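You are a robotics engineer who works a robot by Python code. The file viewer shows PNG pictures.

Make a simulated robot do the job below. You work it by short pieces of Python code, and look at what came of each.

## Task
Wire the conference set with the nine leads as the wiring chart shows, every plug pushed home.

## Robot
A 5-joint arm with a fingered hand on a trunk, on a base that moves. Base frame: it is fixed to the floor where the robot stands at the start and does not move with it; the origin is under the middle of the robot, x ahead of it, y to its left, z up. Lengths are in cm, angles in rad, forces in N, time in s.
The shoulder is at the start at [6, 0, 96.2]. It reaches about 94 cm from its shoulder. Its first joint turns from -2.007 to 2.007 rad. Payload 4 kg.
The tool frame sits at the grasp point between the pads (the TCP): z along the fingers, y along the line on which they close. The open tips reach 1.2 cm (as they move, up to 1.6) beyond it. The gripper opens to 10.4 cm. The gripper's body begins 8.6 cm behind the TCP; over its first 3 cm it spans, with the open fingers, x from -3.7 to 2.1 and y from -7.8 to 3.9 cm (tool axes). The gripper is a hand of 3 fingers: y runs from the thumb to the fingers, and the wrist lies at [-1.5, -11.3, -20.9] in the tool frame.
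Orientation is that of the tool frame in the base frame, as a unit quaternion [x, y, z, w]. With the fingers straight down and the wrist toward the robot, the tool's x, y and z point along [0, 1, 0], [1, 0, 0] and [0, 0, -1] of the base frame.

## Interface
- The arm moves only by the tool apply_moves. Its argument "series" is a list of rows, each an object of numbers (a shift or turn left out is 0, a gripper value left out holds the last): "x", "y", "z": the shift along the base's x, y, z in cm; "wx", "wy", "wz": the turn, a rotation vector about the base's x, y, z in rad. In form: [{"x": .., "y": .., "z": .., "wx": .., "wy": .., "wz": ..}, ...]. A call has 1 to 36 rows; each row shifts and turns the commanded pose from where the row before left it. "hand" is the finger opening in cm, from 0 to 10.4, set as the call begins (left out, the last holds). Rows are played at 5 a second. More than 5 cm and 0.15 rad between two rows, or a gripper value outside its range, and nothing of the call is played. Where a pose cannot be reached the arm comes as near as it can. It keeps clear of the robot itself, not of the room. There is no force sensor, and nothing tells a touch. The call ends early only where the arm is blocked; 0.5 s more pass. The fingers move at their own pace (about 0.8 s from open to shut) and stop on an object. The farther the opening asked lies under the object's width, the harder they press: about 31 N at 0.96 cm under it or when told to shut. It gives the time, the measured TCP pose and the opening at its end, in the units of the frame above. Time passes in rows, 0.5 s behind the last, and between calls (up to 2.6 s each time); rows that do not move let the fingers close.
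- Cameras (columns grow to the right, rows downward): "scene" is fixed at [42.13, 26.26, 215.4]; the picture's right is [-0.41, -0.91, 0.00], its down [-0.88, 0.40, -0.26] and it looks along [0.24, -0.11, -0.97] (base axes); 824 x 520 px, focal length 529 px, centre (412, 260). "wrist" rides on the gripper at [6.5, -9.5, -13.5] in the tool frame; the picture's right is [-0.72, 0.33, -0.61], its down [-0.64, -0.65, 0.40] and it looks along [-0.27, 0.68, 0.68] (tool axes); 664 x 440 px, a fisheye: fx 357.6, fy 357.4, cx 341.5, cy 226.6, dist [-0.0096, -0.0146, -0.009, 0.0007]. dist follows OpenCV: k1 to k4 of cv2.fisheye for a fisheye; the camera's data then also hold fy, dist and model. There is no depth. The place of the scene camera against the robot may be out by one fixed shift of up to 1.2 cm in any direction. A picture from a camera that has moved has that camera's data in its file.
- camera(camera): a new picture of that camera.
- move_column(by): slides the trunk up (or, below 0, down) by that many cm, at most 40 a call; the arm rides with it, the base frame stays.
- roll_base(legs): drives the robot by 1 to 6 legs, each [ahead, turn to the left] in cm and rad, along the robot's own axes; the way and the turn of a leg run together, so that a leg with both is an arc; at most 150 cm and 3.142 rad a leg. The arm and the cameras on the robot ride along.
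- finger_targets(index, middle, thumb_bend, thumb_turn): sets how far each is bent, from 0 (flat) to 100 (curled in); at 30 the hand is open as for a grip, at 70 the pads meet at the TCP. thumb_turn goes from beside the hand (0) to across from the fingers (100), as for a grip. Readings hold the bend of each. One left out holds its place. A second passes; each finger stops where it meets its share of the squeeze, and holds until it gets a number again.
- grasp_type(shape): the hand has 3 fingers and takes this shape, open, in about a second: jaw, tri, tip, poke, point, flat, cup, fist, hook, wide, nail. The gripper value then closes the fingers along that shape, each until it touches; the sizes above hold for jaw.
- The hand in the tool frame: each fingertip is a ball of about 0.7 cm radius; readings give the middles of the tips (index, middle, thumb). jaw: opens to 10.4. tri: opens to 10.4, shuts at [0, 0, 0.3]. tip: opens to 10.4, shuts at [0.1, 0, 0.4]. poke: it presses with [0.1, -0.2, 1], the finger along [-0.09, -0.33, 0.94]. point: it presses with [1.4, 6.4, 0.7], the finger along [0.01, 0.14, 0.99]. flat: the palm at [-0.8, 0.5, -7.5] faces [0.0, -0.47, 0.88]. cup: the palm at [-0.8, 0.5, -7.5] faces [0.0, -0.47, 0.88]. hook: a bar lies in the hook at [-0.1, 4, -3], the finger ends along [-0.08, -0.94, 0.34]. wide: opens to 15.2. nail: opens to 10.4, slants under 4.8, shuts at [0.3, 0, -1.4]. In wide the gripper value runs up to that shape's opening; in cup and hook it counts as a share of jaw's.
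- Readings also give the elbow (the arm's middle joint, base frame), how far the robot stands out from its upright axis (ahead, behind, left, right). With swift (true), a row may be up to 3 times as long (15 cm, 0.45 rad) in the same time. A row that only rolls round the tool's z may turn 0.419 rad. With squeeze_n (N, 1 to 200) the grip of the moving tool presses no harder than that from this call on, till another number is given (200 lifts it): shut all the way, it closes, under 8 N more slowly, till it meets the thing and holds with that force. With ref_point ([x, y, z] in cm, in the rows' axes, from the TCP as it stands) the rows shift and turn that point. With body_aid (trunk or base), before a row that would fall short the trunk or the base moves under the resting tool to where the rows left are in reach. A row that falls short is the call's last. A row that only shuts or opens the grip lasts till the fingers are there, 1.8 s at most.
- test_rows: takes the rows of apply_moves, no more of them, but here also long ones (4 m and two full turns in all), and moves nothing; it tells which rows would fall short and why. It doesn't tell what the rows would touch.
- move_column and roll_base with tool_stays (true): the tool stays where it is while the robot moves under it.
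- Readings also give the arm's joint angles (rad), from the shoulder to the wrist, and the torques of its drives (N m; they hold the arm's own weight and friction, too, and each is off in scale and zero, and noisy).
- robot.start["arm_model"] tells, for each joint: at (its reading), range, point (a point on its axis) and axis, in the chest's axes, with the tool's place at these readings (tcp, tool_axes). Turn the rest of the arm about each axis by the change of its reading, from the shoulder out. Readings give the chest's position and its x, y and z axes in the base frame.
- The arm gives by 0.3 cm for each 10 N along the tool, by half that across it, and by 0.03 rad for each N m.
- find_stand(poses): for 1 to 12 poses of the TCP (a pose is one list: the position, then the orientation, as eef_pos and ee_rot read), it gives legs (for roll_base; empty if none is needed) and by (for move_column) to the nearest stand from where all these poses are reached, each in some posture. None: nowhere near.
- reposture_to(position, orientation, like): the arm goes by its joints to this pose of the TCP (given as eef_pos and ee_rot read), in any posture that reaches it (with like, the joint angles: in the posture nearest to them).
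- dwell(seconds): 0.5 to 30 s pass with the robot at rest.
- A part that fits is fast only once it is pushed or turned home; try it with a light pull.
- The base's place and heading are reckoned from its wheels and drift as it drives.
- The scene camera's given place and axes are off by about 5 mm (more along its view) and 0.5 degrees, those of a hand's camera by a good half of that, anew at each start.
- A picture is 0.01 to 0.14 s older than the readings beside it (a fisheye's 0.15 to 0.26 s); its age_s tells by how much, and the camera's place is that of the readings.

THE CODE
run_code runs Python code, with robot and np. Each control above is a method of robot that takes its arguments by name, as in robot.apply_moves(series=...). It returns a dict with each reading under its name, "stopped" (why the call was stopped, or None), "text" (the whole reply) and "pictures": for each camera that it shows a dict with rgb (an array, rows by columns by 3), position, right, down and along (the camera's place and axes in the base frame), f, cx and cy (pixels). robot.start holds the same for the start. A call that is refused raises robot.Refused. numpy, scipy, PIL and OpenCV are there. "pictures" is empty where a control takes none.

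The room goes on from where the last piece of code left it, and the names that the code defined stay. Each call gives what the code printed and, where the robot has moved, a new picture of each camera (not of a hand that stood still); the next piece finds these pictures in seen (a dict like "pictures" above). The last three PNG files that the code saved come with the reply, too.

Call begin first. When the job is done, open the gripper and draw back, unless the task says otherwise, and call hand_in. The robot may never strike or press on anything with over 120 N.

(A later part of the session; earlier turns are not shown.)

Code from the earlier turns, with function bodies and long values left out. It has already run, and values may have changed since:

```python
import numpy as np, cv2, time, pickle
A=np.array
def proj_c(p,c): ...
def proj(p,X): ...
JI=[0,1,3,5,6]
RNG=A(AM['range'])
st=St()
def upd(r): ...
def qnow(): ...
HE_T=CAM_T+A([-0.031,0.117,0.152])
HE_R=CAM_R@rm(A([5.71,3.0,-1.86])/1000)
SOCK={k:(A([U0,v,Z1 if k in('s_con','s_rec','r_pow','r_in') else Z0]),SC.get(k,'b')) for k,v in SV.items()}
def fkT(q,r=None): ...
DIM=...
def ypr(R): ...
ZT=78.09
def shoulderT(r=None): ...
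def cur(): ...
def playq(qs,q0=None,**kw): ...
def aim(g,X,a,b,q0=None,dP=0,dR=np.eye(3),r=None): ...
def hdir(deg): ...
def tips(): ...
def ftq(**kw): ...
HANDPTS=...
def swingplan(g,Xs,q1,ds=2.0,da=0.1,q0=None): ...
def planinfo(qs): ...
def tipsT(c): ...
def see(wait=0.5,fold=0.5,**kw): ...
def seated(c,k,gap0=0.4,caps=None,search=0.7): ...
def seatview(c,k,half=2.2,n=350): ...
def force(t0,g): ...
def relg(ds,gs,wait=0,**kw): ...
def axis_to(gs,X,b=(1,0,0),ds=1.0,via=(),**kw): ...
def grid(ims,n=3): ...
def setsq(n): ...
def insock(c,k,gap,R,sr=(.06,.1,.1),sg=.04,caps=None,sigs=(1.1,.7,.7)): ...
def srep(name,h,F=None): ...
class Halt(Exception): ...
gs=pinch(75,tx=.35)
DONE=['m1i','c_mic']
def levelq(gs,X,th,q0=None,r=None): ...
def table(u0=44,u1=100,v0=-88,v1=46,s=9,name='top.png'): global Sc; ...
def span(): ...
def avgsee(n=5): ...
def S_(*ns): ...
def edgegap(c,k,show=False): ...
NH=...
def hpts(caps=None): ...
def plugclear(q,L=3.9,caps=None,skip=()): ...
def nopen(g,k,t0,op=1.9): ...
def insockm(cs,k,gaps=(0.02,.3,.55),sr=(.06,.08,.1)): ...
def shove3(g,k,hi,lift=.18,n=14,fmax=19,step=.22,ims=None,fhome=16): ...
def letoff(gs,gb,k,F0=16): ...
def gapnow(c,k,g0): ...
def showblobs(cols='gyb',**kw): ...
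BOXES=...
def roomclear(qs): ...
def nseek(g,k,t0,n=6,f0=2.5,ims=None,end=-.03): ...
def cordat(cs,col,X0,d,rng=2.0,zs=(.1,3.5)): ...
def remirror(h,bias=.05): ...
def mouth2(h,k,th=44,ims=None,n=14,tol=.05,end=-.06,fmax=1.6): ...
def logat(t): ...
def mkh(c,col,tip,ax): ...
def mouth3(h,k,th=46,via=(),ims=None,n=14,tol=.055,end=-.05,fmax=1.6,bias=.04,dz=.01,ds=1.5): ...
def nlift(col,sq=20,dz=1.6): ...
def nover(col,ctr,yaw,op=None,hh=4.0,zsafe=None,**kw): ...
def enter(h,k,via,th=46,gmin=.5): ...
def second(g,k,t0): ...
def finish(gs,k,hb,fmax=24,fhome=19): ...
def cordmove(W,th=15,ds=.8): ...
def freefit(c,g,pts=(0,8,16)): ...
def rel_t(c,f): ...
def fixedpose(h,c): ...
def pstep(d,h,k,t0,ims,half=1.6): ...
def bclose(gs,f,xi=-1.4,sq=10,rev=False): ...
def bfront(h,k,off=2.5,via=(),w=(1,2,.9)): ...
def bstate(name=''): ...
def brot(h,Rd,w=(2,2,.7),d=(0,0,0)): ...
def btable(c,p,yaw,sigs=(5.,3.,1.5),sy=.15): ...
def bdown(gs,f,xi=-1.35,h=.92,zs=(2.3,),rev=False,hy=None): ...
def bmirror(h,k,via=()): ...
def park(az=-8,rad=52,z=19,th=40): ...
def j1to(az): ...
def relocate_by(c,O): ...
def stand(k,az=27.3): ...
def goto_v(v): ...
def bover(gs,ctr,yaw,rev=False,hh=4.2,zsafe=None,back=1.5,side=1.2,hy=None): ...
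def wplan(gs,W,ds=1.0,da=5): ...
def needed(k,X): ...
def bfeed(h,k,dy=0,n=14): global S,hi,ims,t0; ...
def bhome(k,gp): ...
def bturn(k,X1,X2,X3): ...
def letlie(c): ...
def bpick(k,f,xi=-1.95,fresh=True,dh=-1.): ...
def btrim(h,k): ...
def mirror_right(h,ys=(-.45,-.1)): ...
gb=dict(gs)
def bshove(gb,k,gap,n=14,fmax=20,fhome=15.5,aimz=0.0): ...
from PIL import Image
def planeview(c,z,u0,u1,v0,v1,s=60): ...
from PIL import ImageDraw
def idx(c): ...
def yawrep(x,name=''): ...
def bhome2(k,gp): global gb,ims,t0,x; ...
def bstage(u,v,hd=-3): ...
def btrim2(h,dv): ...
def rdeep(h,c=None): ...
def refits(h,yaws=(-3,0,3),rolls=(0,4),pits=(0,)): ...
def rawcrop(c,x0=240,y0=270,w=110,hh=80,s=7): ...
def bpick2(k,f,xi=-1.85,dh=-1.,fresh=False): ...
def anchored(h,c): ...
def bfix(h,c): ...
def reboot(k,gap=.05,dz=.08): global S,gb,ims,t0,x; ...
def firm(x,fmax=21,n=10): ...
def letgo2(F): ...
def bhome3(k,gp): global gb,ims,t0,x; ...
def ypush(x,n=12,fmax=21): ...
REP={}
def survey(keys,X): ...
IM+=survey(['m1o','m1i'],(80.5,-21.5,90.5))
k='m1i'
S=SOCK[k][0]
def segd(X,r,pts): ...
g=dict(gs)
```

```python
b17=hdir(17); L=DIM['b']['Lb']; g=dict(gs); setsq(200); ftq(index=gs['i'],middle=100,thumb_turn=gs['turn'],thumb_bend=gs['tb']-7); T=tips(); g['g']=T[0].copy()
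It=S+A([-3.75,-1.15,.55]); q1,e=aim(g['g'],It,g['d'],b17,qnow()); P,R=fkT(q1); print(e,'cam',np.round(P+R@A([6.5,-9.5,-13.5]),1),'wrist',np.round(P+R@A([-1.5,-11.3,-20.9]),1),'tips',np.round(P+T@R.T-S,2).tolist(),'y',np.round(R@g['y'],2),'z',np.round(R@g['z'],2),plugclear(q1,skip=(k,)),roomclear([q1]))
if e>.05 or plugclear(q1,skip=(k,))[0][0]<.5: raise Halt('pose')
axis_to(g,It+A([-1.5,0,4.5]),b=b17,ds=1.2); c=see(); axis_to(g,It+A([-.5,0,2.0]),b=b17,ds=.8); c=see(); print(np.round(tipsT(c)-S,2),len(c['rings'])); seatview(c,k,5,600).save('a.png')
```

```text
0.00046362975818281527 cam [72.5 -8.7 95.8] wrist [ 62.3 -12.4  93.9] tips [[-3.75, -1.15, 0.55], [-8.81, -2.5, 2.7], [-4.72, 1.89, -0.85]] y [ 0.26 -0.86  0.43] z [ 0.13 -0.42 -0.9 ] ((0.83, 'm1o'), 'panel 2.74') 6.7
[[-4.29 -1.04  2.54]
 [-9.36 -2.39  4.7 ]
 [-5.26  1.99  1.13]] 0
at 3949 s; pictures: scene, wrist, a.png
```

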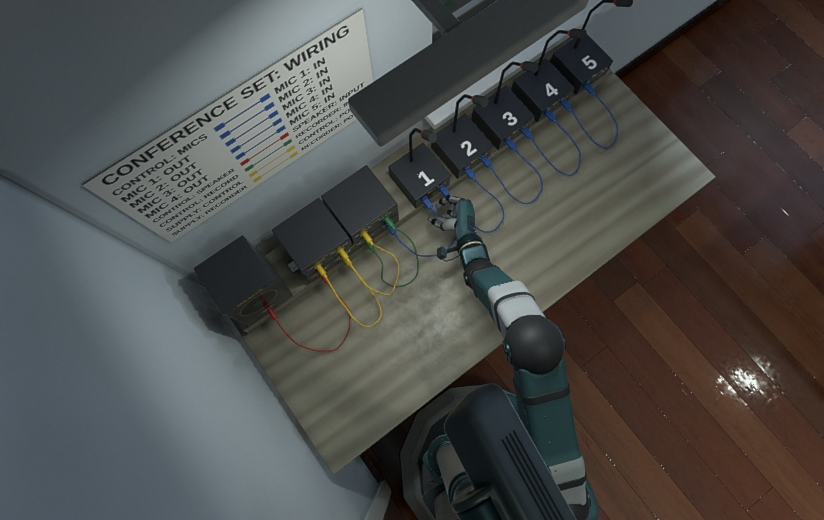

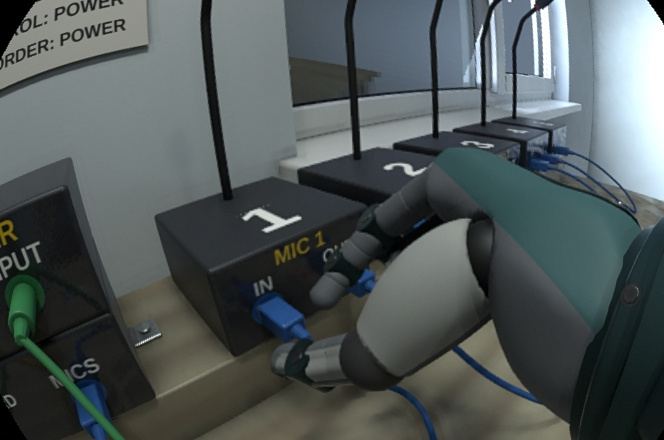

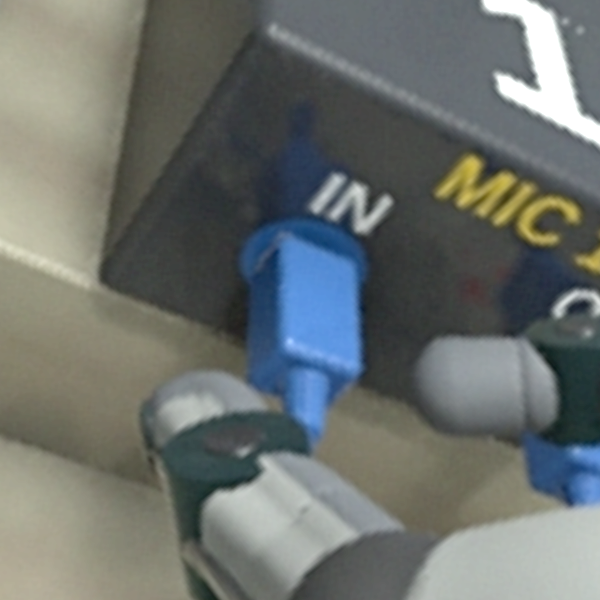

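```python
S_('seatview','look','rings','refine')
def overlay(c,k,half=38,s=10):
    S=SOCK[k][0]; uv=proj(c,S-[1,0,0]); x0,y0=int(uv[0])-half,int(uv[1])-half
    im=Image.fromarray(cv2.resize(np.clip(c['rgb'][y0:y0+2*half,x0:x0+2*half].astype(float)*1.4,0,255).astype(np.uint8),None,fx=s,fy=s,interpolation=cv2.INTER_CUBIC)); d=ImageDraw.Draw(im)
    for t in np.linspace(0,2*np.pi,40):
        p=(proj(c,S+A([0,np.cos(t),np.sin(t)])*1.09)-[x0,y0]+.5)*s; d.ellipse([p[0]-1.5,p[1]-1.5,p[0]+1.5,p[1]+1.5],fill='yellow')
    return im
overlay(c,k).save('a.png')
```

```text
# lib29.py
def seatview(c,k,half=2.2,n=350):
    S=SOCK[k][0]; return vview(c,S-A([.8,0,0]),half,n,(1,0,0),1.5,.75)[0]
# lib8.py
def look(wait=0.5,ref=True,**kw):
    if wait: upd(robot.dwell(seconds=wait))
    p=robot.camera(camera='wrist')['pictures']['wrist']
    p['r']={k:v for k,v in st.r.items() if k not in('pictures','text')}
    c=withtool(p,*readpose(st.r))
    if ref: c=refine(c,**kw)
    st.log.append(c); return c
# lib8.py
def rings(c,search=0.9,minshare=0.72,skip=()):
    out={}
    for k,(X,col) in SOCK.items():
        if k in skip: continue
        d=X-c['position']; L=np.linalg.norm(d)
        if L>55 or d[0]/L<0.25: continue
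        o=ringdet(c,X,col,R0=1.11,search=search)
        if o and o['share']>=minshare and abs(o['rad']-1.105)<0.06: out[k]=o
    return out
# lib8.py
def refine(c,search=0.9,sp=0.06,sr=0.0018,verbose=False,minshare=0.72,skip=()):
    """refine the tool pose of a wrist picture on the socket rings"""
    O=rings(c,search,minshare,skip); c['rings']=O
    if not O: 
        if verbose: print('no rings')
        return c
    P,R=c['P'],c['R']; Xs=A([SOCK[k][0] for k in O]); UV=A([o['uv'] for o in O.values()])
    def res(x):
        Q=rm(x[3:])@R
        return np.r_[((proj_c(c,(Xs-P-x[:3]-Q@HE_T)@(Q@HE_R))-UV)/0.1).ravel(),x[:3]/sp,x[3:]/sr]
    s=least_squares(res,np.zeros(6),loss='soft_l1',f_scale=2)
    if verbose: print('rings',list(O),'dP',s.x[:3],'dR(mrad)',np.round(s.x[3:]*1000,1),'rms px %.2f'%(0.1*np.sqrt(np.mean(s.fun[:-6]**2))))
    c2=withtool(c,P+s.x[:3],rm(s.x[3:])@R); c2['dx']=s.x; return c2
at 3949 s; pictures: a.png
```

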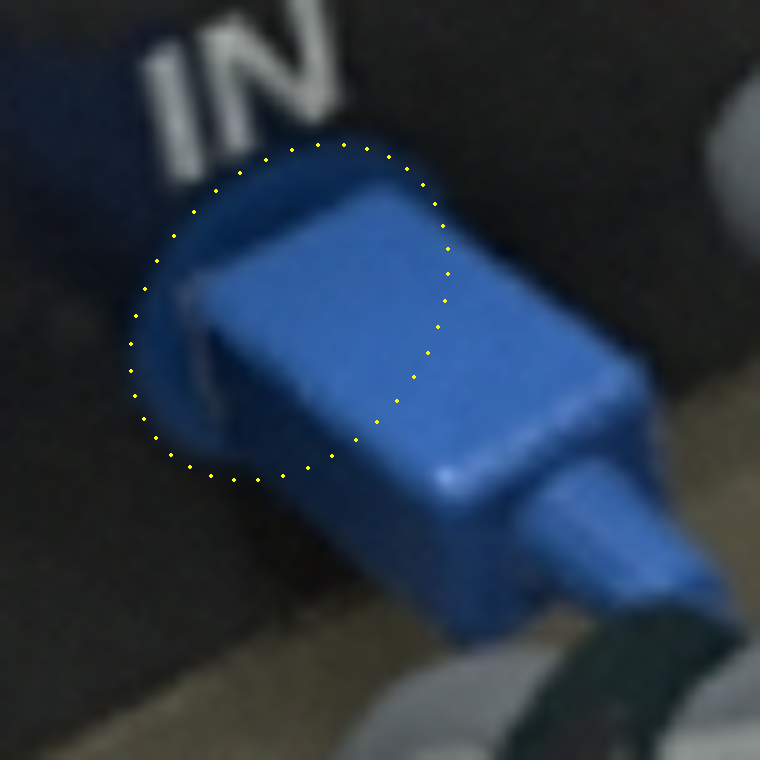

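```python
axis_to(g,It+A([-.1,0,0]),b=b17,ds=.6); c=see(); t0=tq(); I=tipsT(c)[0]-S; print(np.round(I,2),len(c['rings']))
d=A([-3.72,-.8,.42])-I; relg([d*.5,d*.5],g); c=see(); print(np.round(tipsT(c)[0]-S,2),np.round(force(t0,g['g']),1))
ftq(thumb_bend=gs['tb']+3); setsq(10); ftq(thumb_bend=70); T=tips(); g['g']=(T[0]+T[2])/2; gb=g; ims=[]
x=dict(gap=0,R=np.eye(3)); c,x=yawrep(x,'pinched'); print(np.round(tipsT(c)-S,2)); overlay(c,k,50,8).save('a.png')
```

```text
[-3.92 -1.04  0.59] 0
[-3.54 -0.71  0.5 ] [ 0.1  1.1 -0.3]
pinched mid [-3.72 -0.22  0.01] span 1.71 F [ 4.4  1.3 -0.7] gap -0.02 ypr [ 0.8 -0.8 -4. ] cost 0.23
[[-3.6  -0.81  0.61]
 [-8.88 -2.19  2.63]
 [-3.83  0.38 -0.6 ]]
at 3955 s; pictures: scene, wrist, a.png
```

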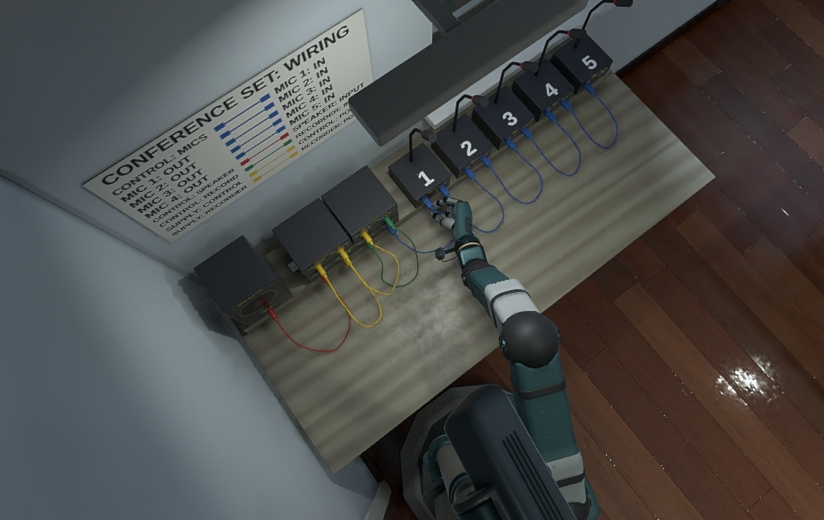

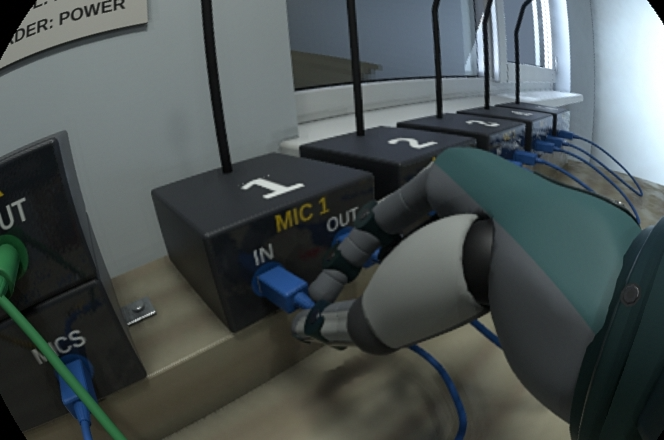

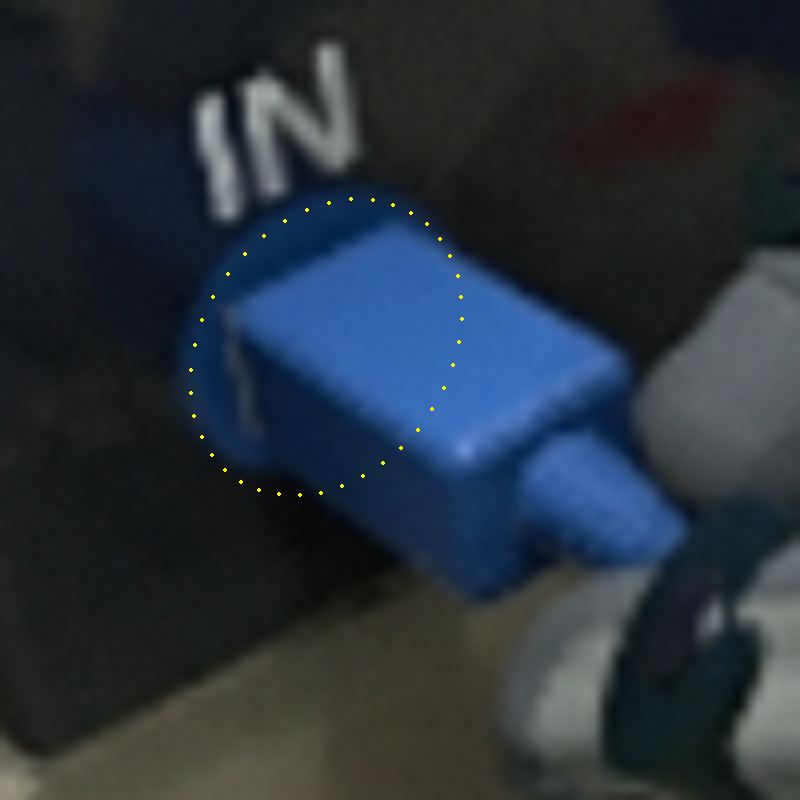

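```python
ims=[]; F=force(t0,gb['g'])
for j in range(9):
    relg([[.18 if F[0]<12 else .12,.06 if j<2 else np.clip(-(F[1]-.18*F[0])*.015,-.04,.04),np.clip(-F[2]*.03,-.04,.06)]],gb); c=see(); F=force(t0,gb['g']); T=tipsT(c)[[0,2]]-S
    print('F',np.round(F,1),np.round(T,2).tolist(),'span %.2f'%span()); ims.append(overlay(c,k,45,4))
    if F[0]>19 or span()<1.25 or T[:,0].max()>-2.9: break
grid(ims[-8:],4).save('push.png')
```

```text
F [ 6.3  2.  -1. ] [[-3.57, -0.71, 0.62], [-3.8, 0.36, -0.58]] span 1.62
F [ 9.9  2.8 -1.4] [[-3.7, -0.69, 0.54], [-3.81, 0.47, -0.76]] span 1.75
F [12.8  3.6 -3. ] [[-3.57, -0.56, 0.59], [-3.88, 0.62, -0.76]] span 1.83
F [14.   3.8 -2.6] [[-3.64, -0.53, 0.58], [-3.93, 0.68, -0.74]] span 1.82
F [15.6  3.3 -2.5] [[-3.51, -0.61, 0.76], [-3.73, 0.56, -0.65]] span 1.85
F [16.9  4.8 -2.5] [[-3.55, -0.43, 0.7], [-3.71, 0.61, -0.68]] span 1.73
F [19.   5.  -1.8] [[-3.45, -0.44, 0.72], [-3.72, 0.63, -0.62]] span 1.74
at 3962 s; pictures: scene, wrist, push.png
```

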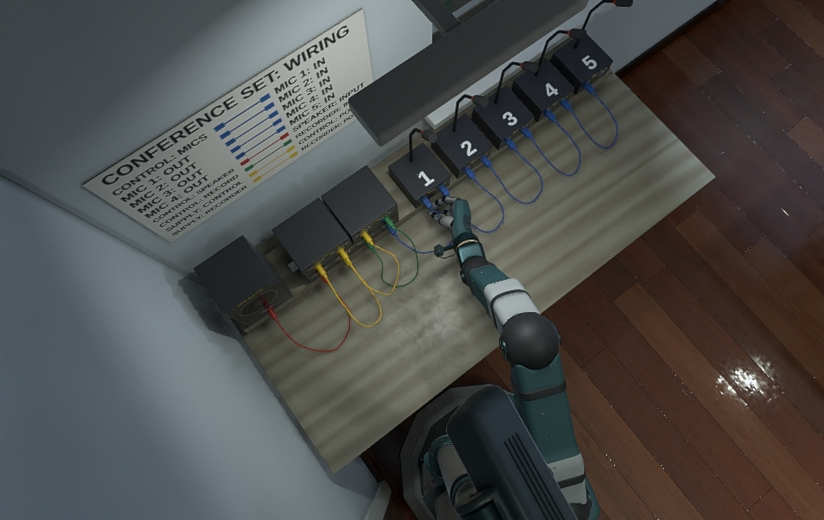

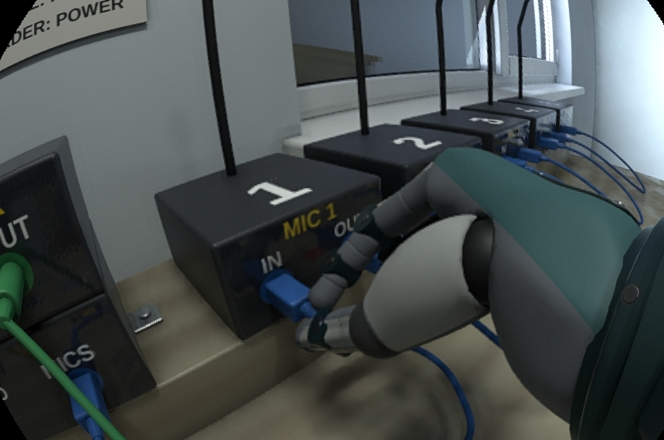

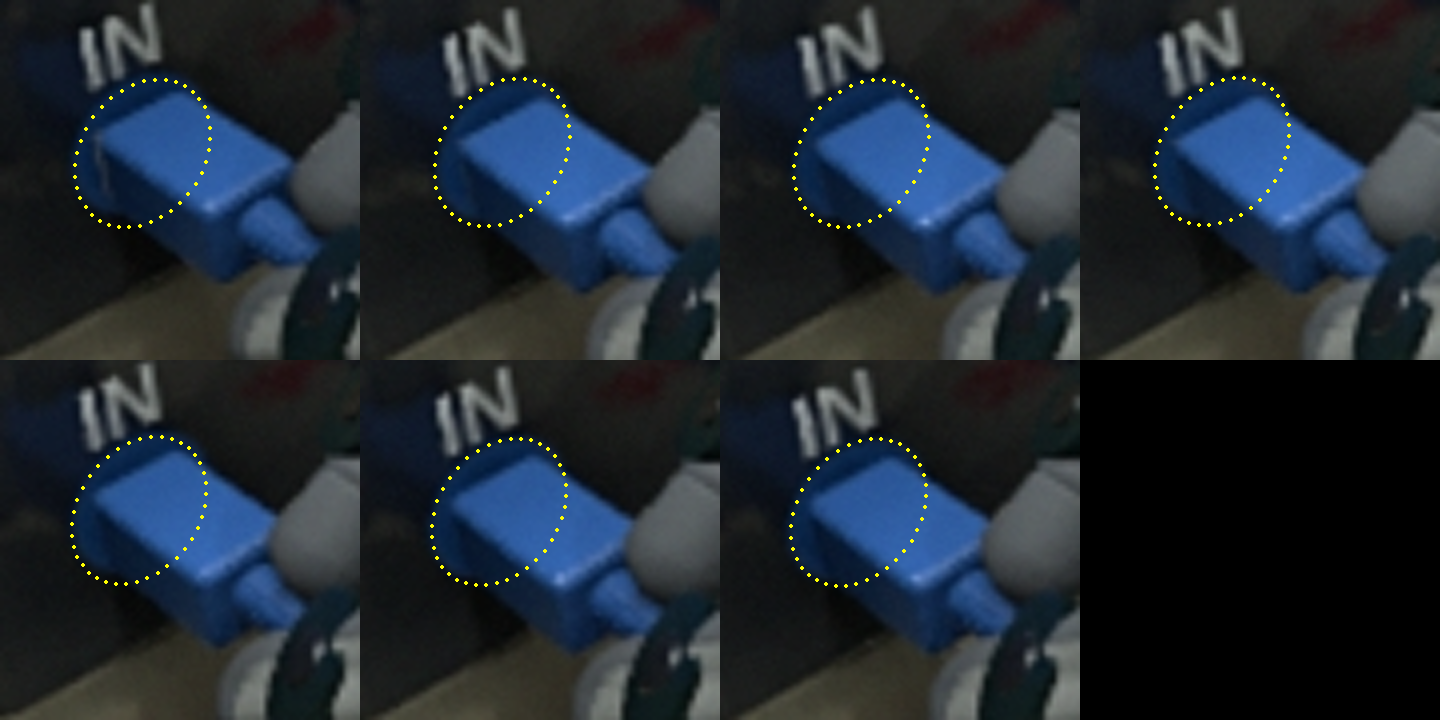

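```python
relg([[-.36,-.04,.03]],gb); setsq(200); ftq(thumb_bend=gb['tb']-9); y=cur()[1]@gb['y']
relg([y*A([0,.4,.4])+A([-.5,0,0]),A([-.3,0,1.]),A([-.7,0,2.]),A([-.7,0,2.])],gb); c=see()
IM=survey(['m1o','m1i'],(80.5,-21.5,90.5)); grid(IM,2).save('a.png')
```

```text
view (80.5, -21.5, 90.5) rings 2 cam [ 72.4 -17.7 104.3]
   m1o edge 0.05 (20) fit -0.04 [-0.5  0.4 -0.1] cost 0.18
   m1i edge 0.05 (21) fit -0.08 [ 1.2  0.3 -0.1] cost 0.20
at 3968 s; pictures: scene, wrist, a.png
```

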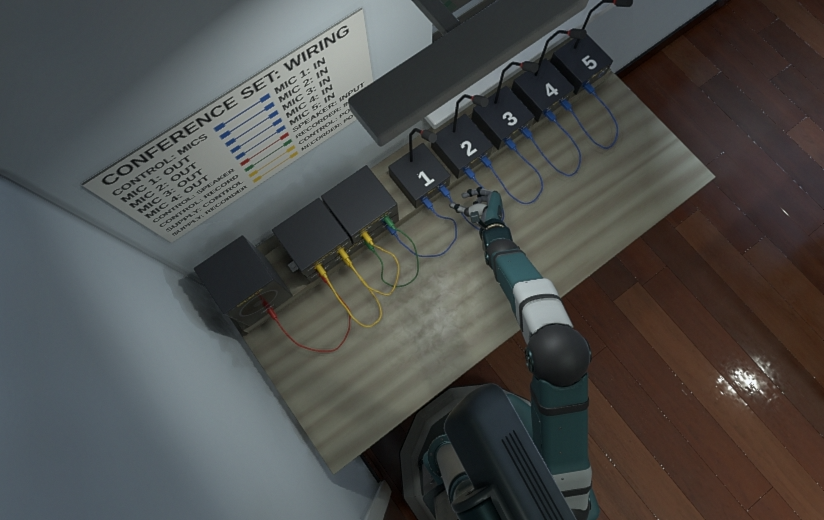

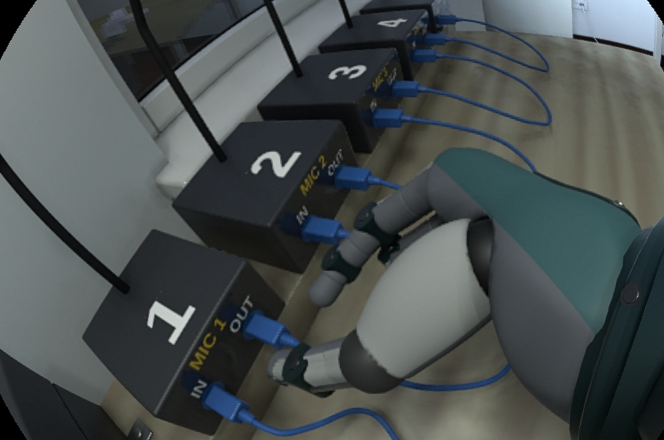

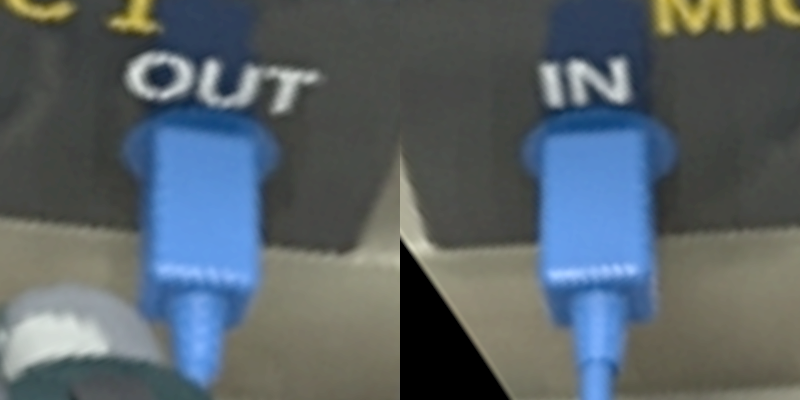

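```python
S_('viewq','extents','planinfo','goq','swingplan'); print(HANDPTS.shape,np.round(HANDPTS.min(0),1),np.round(HANDPTS.max(0),1)); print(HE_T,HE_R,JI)
```

```text
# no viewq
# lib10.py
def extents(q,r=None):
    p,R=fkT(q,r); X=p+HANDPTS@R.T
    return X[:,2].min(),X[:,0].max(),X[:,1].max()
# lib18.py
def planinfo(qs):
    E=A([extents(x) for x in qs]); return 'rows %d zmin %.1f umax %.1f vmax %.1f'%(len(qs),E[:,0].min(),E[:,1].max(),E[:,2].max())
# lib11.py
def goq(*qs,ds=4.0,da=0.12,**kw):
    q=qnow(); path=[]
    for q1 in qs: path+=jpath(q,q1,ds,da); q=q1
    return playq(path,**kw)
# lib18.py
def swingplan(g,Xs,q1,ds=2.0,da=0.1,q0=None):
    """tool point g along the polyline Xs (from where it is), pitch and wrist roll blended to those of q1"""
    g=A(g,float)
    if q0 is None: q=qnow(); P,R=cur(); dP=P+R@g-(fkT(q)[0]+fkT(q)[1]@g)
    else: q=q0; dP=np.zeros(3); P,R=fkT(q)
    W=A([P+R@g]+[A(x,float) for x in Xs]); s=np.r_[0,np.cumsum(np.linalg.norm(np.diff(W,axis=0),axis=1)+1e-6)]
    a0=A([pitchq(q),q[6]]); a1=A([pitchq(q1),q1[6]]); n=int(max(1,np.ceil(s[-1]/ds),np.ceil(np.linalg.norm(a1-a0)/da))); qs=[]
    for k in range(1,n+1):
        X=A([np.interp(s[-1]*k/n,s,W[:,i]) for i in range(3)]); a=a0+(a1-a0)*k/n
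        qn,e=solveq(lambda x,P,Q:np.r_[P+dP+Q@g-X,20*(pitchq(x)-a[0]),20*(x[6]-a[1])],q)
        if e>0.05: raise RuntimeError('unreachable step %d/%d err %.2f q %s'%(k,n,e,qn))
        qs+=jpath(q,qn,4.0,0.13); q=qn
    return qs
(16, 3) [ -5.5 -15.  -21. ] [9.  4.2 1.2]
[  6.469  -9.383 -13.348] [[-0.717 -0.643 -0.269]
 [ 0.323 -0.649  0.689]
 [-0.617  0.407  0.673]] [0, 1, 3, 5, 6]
at 3968 s; pictures: none, as the robot has not moved
```

```python
HP=np.r_[hpts(),[[6.5,-9.5,-13.5,3.],[-1.5,-11.3,-20.9,5.],[-1,-5,-13,4.5],[0,-3,-10,4.],[0,1,-8,2.5],[.3,-3.8,.3,.9],[.3,.3,0,.9]]]
def freeness(q):
    P,R=fkT(q); X=P+HP[:,:3]@R.T; r=HP[:,3]; m=99
    for lo,hi in BOXES+[((68,-80,70),(88,40,86.3)),((77,-8,70),(88,19,92.5)),((68,-8,70),(77,19,89)),((40,42,70),(110,60,200)),((46,-86,70),(100,42,78.2))]:
        m=min(m,(np.linalg.norm(np.maximum(np.maximum(A(lo)-X,X-A(hi)),0),axis=1)-r).min())
    return m
def findview(keys,want,n=6000,seed=0,c0=None):
    rng=np.random.default_rng(seed); c0=c0 or c; q0=qnow(); out=[]; Ss=A([SOCK[kk][0]-[d,0,0] for kk in keys for d in (0,3)]); s=shoulderT()
    def cost(q):
        P,R=fkT(q); C=P+R@HE_T; D=(Ss-C)@(R@HE_R)
        if D[:,2].min()<1: return 1e3
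        uv=proj_c(c0,D); pen=np.maximum(45-uv[:,0],0)+np.maximum(uv[:,1]-400,0)+np.maximum(40-uv[:,1],0)+np.maximum(np.minimum(uv[:,0]-235,uv[:,1]-110),0)+np.maximum(uv[:,0]-600,0)+np.maximum(np.hypot(uv[:,0]-341,uv[:,1]-226)-315,0)
        return np.linalg.norm(C-want)+pen.sum()*.3+10*max(3.-freeness(q),0)+3*max(abs(q[6]-1.2)-.9,0)
    best_=(cost(q0),q0)
    for j in range(n):
        q=best_[1].copy(); q[JI]+=rng.normal(size=5)*A([.1,.1,.15,.2,.25])*rng.choice([1,.3,.1]); 
        if (q[JI]<RNG[JI,0]+.1).any() or (q[JI]>RNG[JI,1]-.1).any(): continue
        v=cost(q)
        if v<best_[0]: best_=(v,q)
    q=best_[1]; P,R=fkT(q); print(keys,'cost %.1f'%best_[0],'cam',np.round(P+R@HE_T,1),'tcp',np.round(P,1),'free %.1f'%freeness(q),np.round(q[JI],2)); return q
def goview(q,zup=None):
    P,R=fkT(q); G1=P+R@gs['g']; P0,R0=cur(); G0=P0+R0@gs['g']
    for up in (0,3,6,9):
        z=max(G0[2],G1[2])+up; qs=swingplan(gs['g'],[A([G0[0]-up*.4,G0[1],z]),A([G1[0]-up*.4,G1[1],z]),G1],q,ds=2.5,da=.1); m=min(freeness(x) for x in qs)
        if m>min(1.8,freeness(qnow())-.1): break
    else: raise Halt('no path %.1f'%m)
    print('path free %.1f'%m,planinfo(qs)); playq(qs)
q=findview(['c_mic'],A([76,-13,97.]),n=3000); goview(q); c=avgsee(5); print(len(c['rings']),seated(c,'c_mic',.1,search=.17)); srep('c_mic',insock(c,'c_mic',0.02,np.eye(3),sr=(.02,.02,.05)))
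grid([overlay(c,'c_mic',38,9),seatview(c,'c_mic',2.8,684)],2).save('a.png')
```

```text
['c_mic'] cost 8.1 cam [ 73.8  -7.7 102.6] tcp [ 83.4 -17.3  91.6] free 3.0 [-1.2   0.7   1.75 -0.39  0.55]
path free 3.1 rows 9 zmin 88.5 umax 85.6 vmax -4.8
1 (-0.002848148817302997, np.float64(16.167197059010476))
c_mic gap -0.10 ypr [ 1.3 -0.9  0.6] cost 0.91 I,T [[-4.52, -12.48, 6.56], [-6.71, -9.76, 4.68]]
at 3971 s; pictures: scene, wrist, a.png
```

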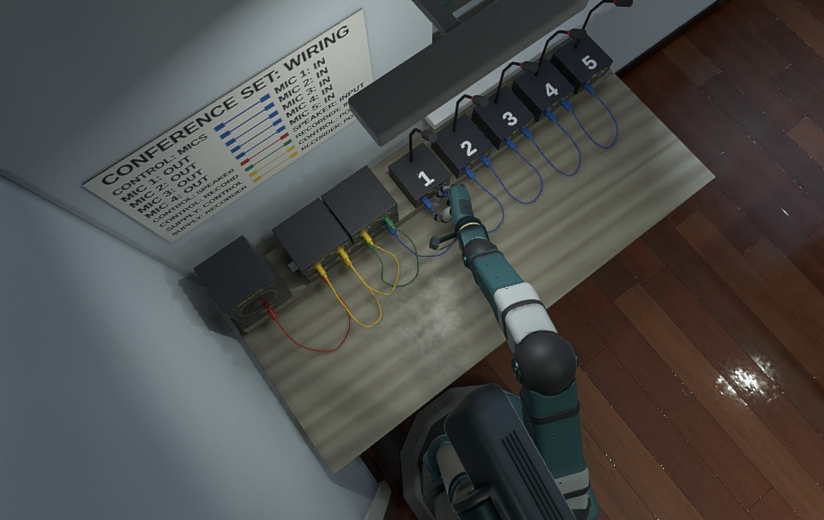

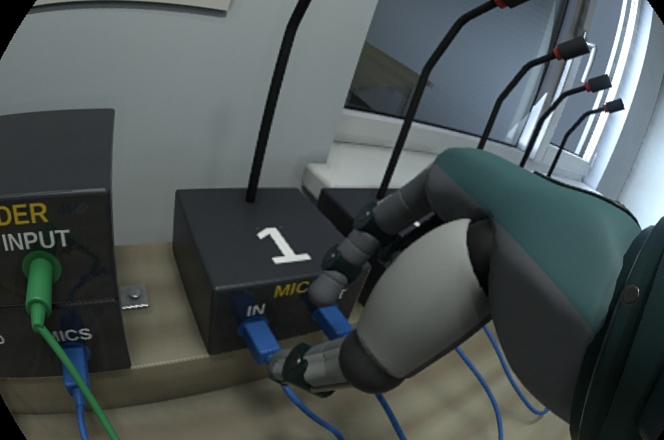

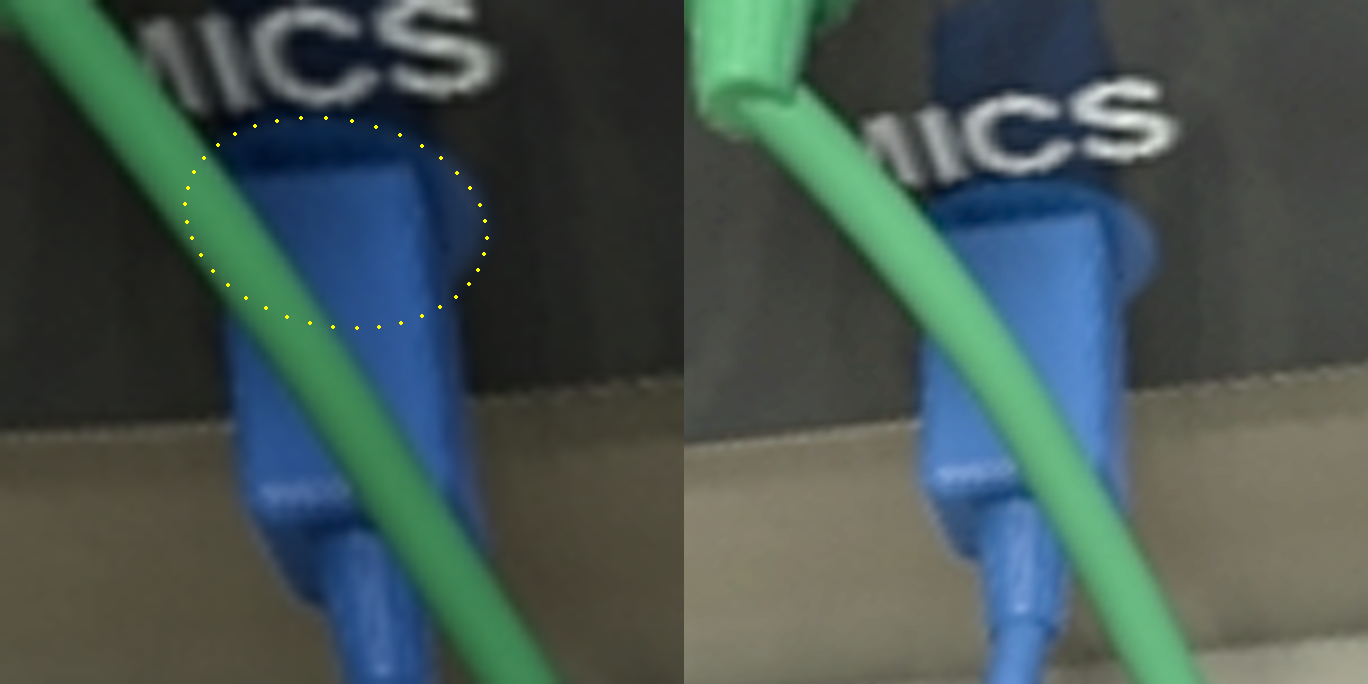

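```python
def inspect_(keys,want):
    q=findview(keys,A(want,float),n=3000); goview(q); c=avgsee(5); print('rings',list(c['rings'])); ims=[]
    for kk in keys:
        e=seated(c,kk,.05,search=.35); print('  ',kk,'colour edge %.2f (%.0f)'%e,('step edge %.2f'%edgegap(c,kk)[0]) if SOCK[kk][1] in 'yg' else ''); ims.append(seatview(c,kk,2.8,450))
    return ims
IM=inspect_(['r_in','r_pow','c_rec'],(76,-3,104)); IM+=inspect_(['s_rec','c_pow','r_pow'],(76,5,105)); grid(IM,3).save('a.png')
```

```text
['r_in', 'r_pow', 'c_rec'] cost 5.7 cam [ 72.7  -1.  108. ] tcp [ 83.5 -10.5  98. ] free 3.0 [-1.3   0.53  1.79 -0.24  0.3 ]
path free 3.1 rows 6 zmin 91.0 umax 86.4 vmax 1.5
rings ['r_pow', 'r_in']
   r_in colour edge -0.00 (11) step edge -0.02
   r_pow colour edge -0.03 (24) step edge -0.06
   c_rec colour edge -0.27 (8) step edge -0.02
['s_rec', 'c_pow', 'r_pow'] cost 4.9 cam [ 72.7   6.4 107.7] tcp [85.6 -1.9 99.2] free 3.0 [-1.44  0.52  1.8  -0.3   0.16]
path free 3.0 rows 4 zmin 95.8 umax 88.5 vmax 9.0
rings ['s_rec', 'r_pow']
   s_rec colour edge -0.02 (24) step edge -0.04
   c_pow colour edge -0.27 (24) step edge -0.04
   r_pow colour edge -0.03 (13) step edge -0.06
at 3975 s; pictures: scene, wrist, a.png
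```

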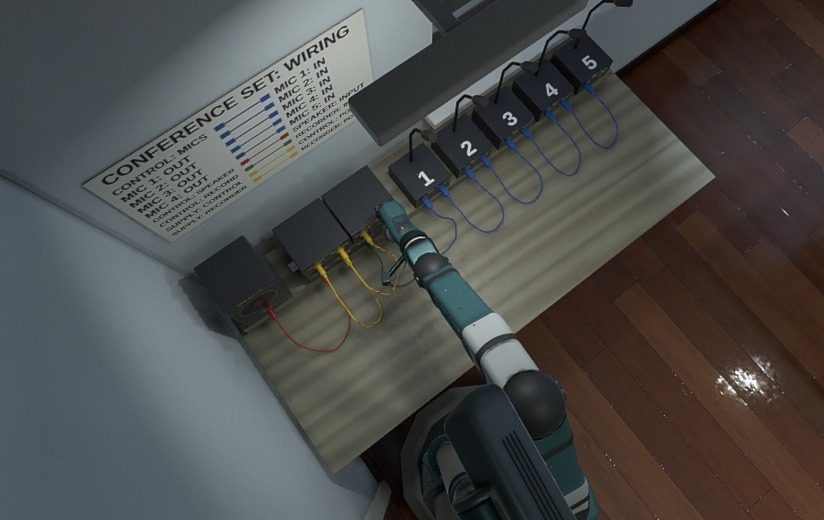

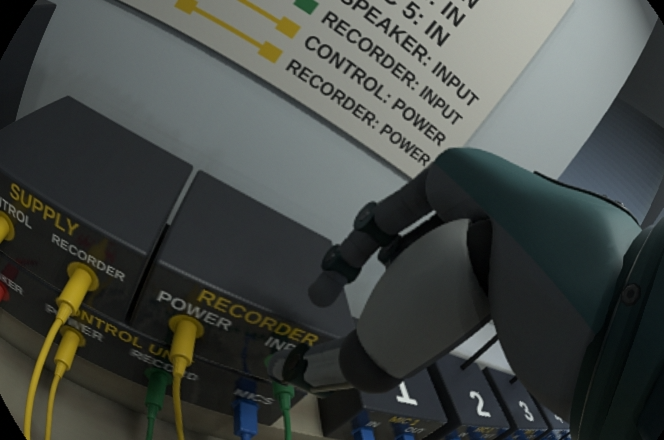

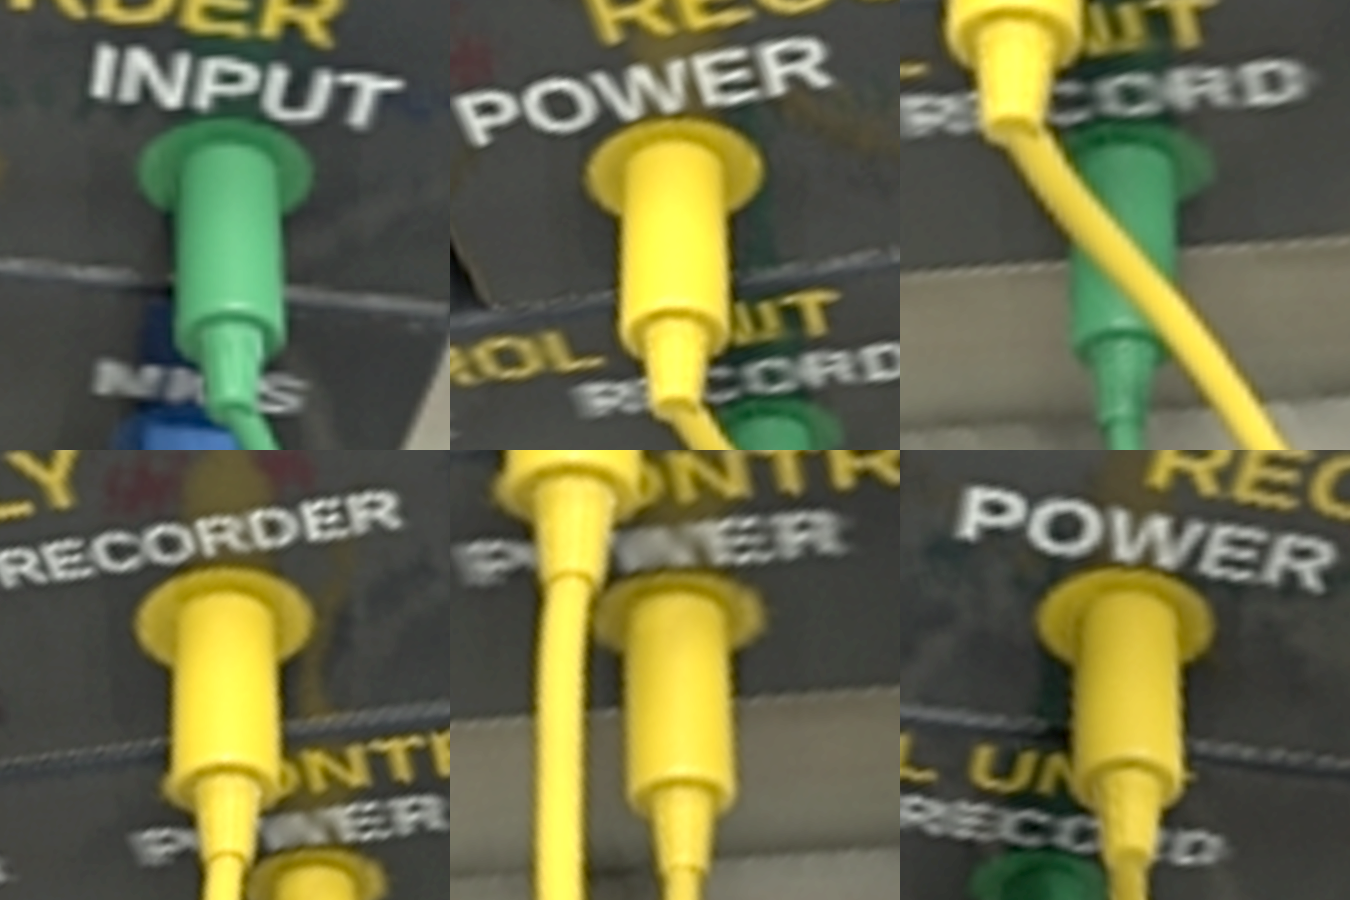

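```python
IM=inspect_(['s_con','c_spk'],(75,12,105)); IM+=inspect_(['spk','c_spk'],(72,26,104)); grid(IM,4).save('a.png')
```

```text
['s_con', 'c_spk'] cost 3.9 cam [ 72.2  12.7 107.2] tcp [86.4  5.9 99.3] free 3.0 [-1.55  0.53  1.83 -0.41  0.22]
path free 3.1 rows 4 zmin 95.8 umax 88.8 vmax 15.3
rings ['c_rec', 's_con', 's_rec']
   s_con colour edge -0.05 (21) step edge -0.08
   c_spk colour edge -0.27 (16) 
['spk', 'c_spk'] cost 6.8 cam [ 69.5  21.3 107. ] tcp [84.  16.8 98.2] free 3.0 [-1.72  0.51  1.82 -0.27  0.11]
path free 3.0 rows 5 zmin 95.0 umax 88.3 vmax 23.9
rings ['spk', 'c_spk']
   spk colour edge -0.26 (15) 
   c_spk colour edge -0.26 (14)
at 3978 s; pictures: scene, wrist, a.png
```

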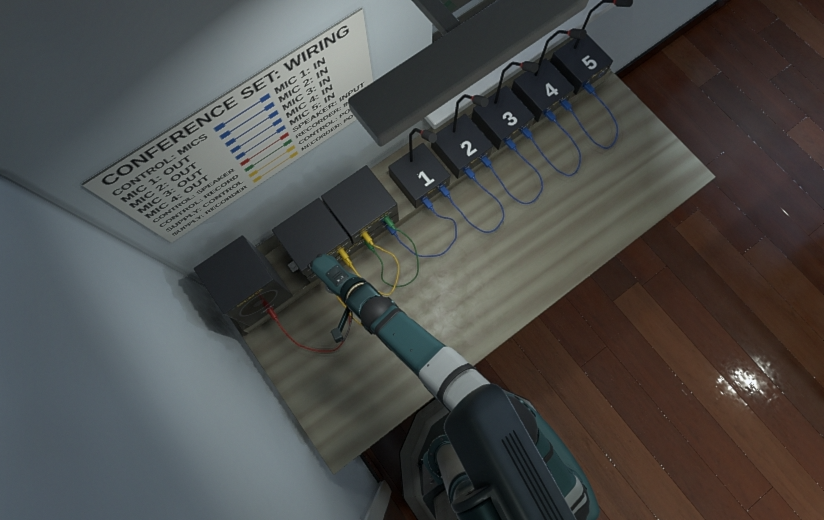

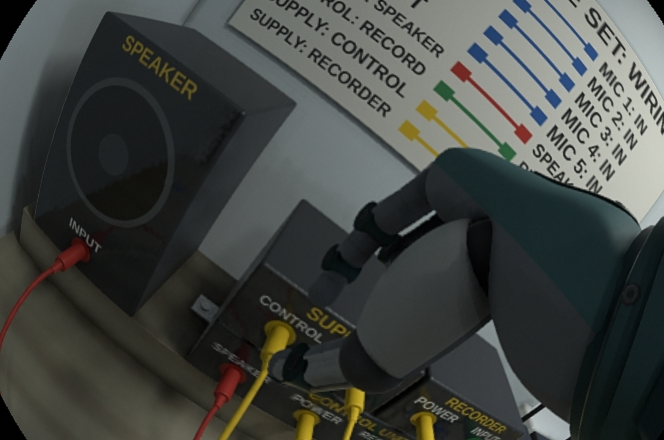

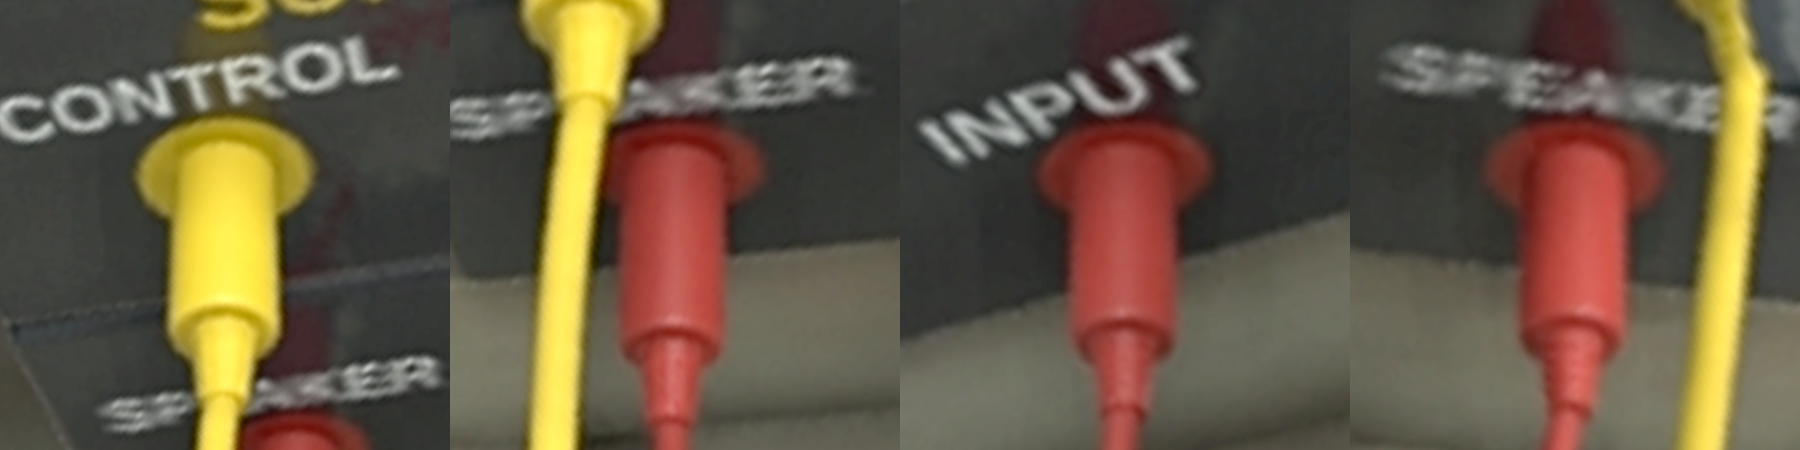

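```python
c=avgsee(5)
for kk in ('spk','c_spk'): print(kk,edgegap(c,kk,show=True)[0]); insockm([c],kk,gaps=(0.02,.25),sr=(.02,.02,.1))
P,R=cur(); G=P+R@gs['g']; s=shoulderT(); X=np.r_[s[:2]+42*hdir(-20)[:2],ZT+24]; q1,e=levelq(gs,X,40)
qs=swingplan(gs['g'],[A([70,G[1]-4,ZT+24]),X],q1,ds=3,da=.12); print(e,planinfo(qs),min(freeness(q) for q in qs)); playq(qs)
setsq(200); upd(robot.grasp_type(shape='jaw')); upd(robot.apply_moves(series=[dict(x=0)],hand=10.4)); upd(robot.dwell(seconds=3)); print(st.r['grip_width'],st.r['eef_pos'])
table(46,104,-88,44,s=11)
```

```text
[26 28 28 28 28 31 34 39 43 47 49 50 50 50 51 51 51 51 52 52 53 53 54 54 55 55 56]
spk -0.01999999999999974
spk gaps [(np.float64(-0.0), np.float64(0.14)), (np.float64(0.05), np.float64(0.14))] ypr [-1.   0.6]
[31 32 32 32 33 35 39 43 48 52 55 57 58 58 59 59 59 59 60 60 61 61 61 62 62 62 63]
c_spk -0.01999999999999974
c_spk gaps [(np.float64(0.05), np.float64(0.18)), (np.float64(0.03), np.float64(0.18))] ypr [-0.8  0.7]
2.387090347610865e-09 rows 18 zmin 96.1 umax 84.3 vmax 23.2 4.12870560122011
10.15 [59.47, 3.25, 101.51]
at 3988 s; pictures: scene, wrist, top.png
```

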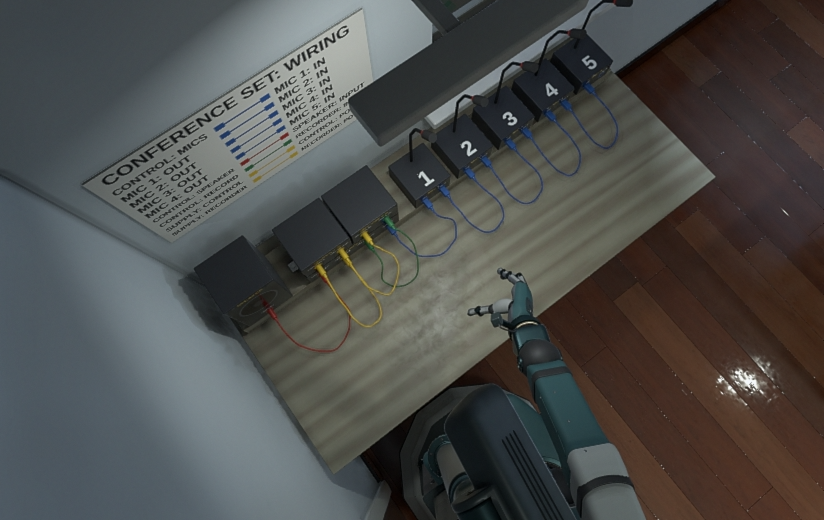

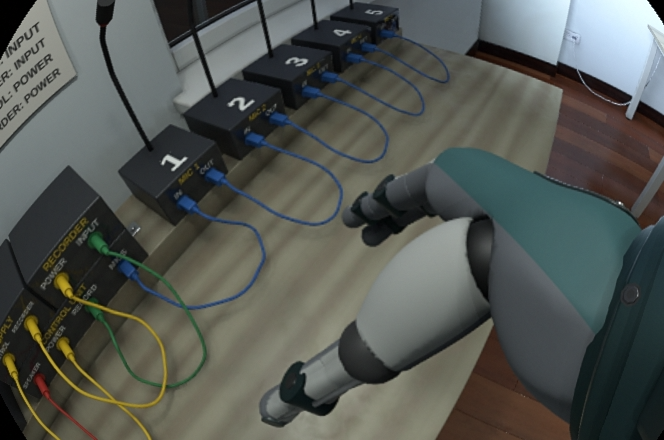

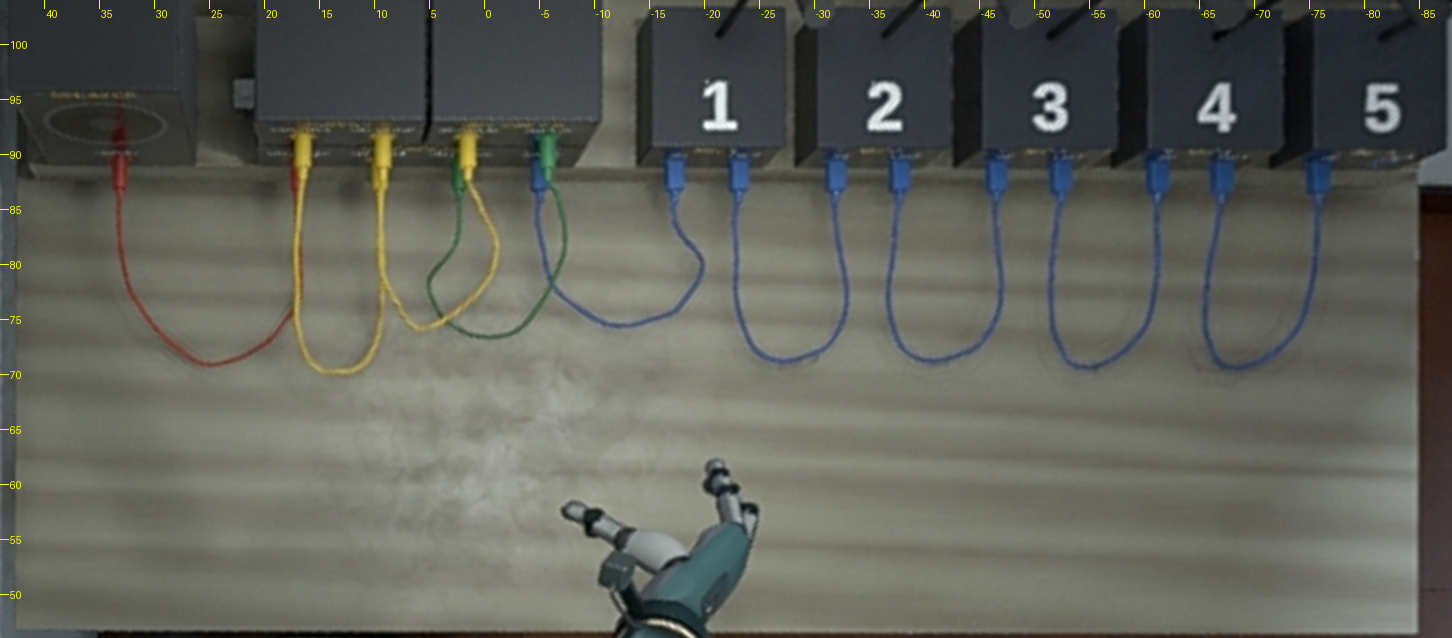

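```python
a=robot.start['pictures']['scene']['rgb']; b=robot.camera(camera='scene')['pictures']['scene']['rgb']
d=np.clip(np.abs(a.astype(float)-b.astype(float)*a.mean()/b.mean())*3,0,255).astype(np.uint8)
Image.fromarray(np.vstack([np.hstack([a,b]),np.hstack([d,cv2.resize(b[0:260,70:482],(824,520),interpolation=cv2.INTER_CUBIC)])])).save('a.png')
```

```text
at 3988 s; pictures: a.png
```

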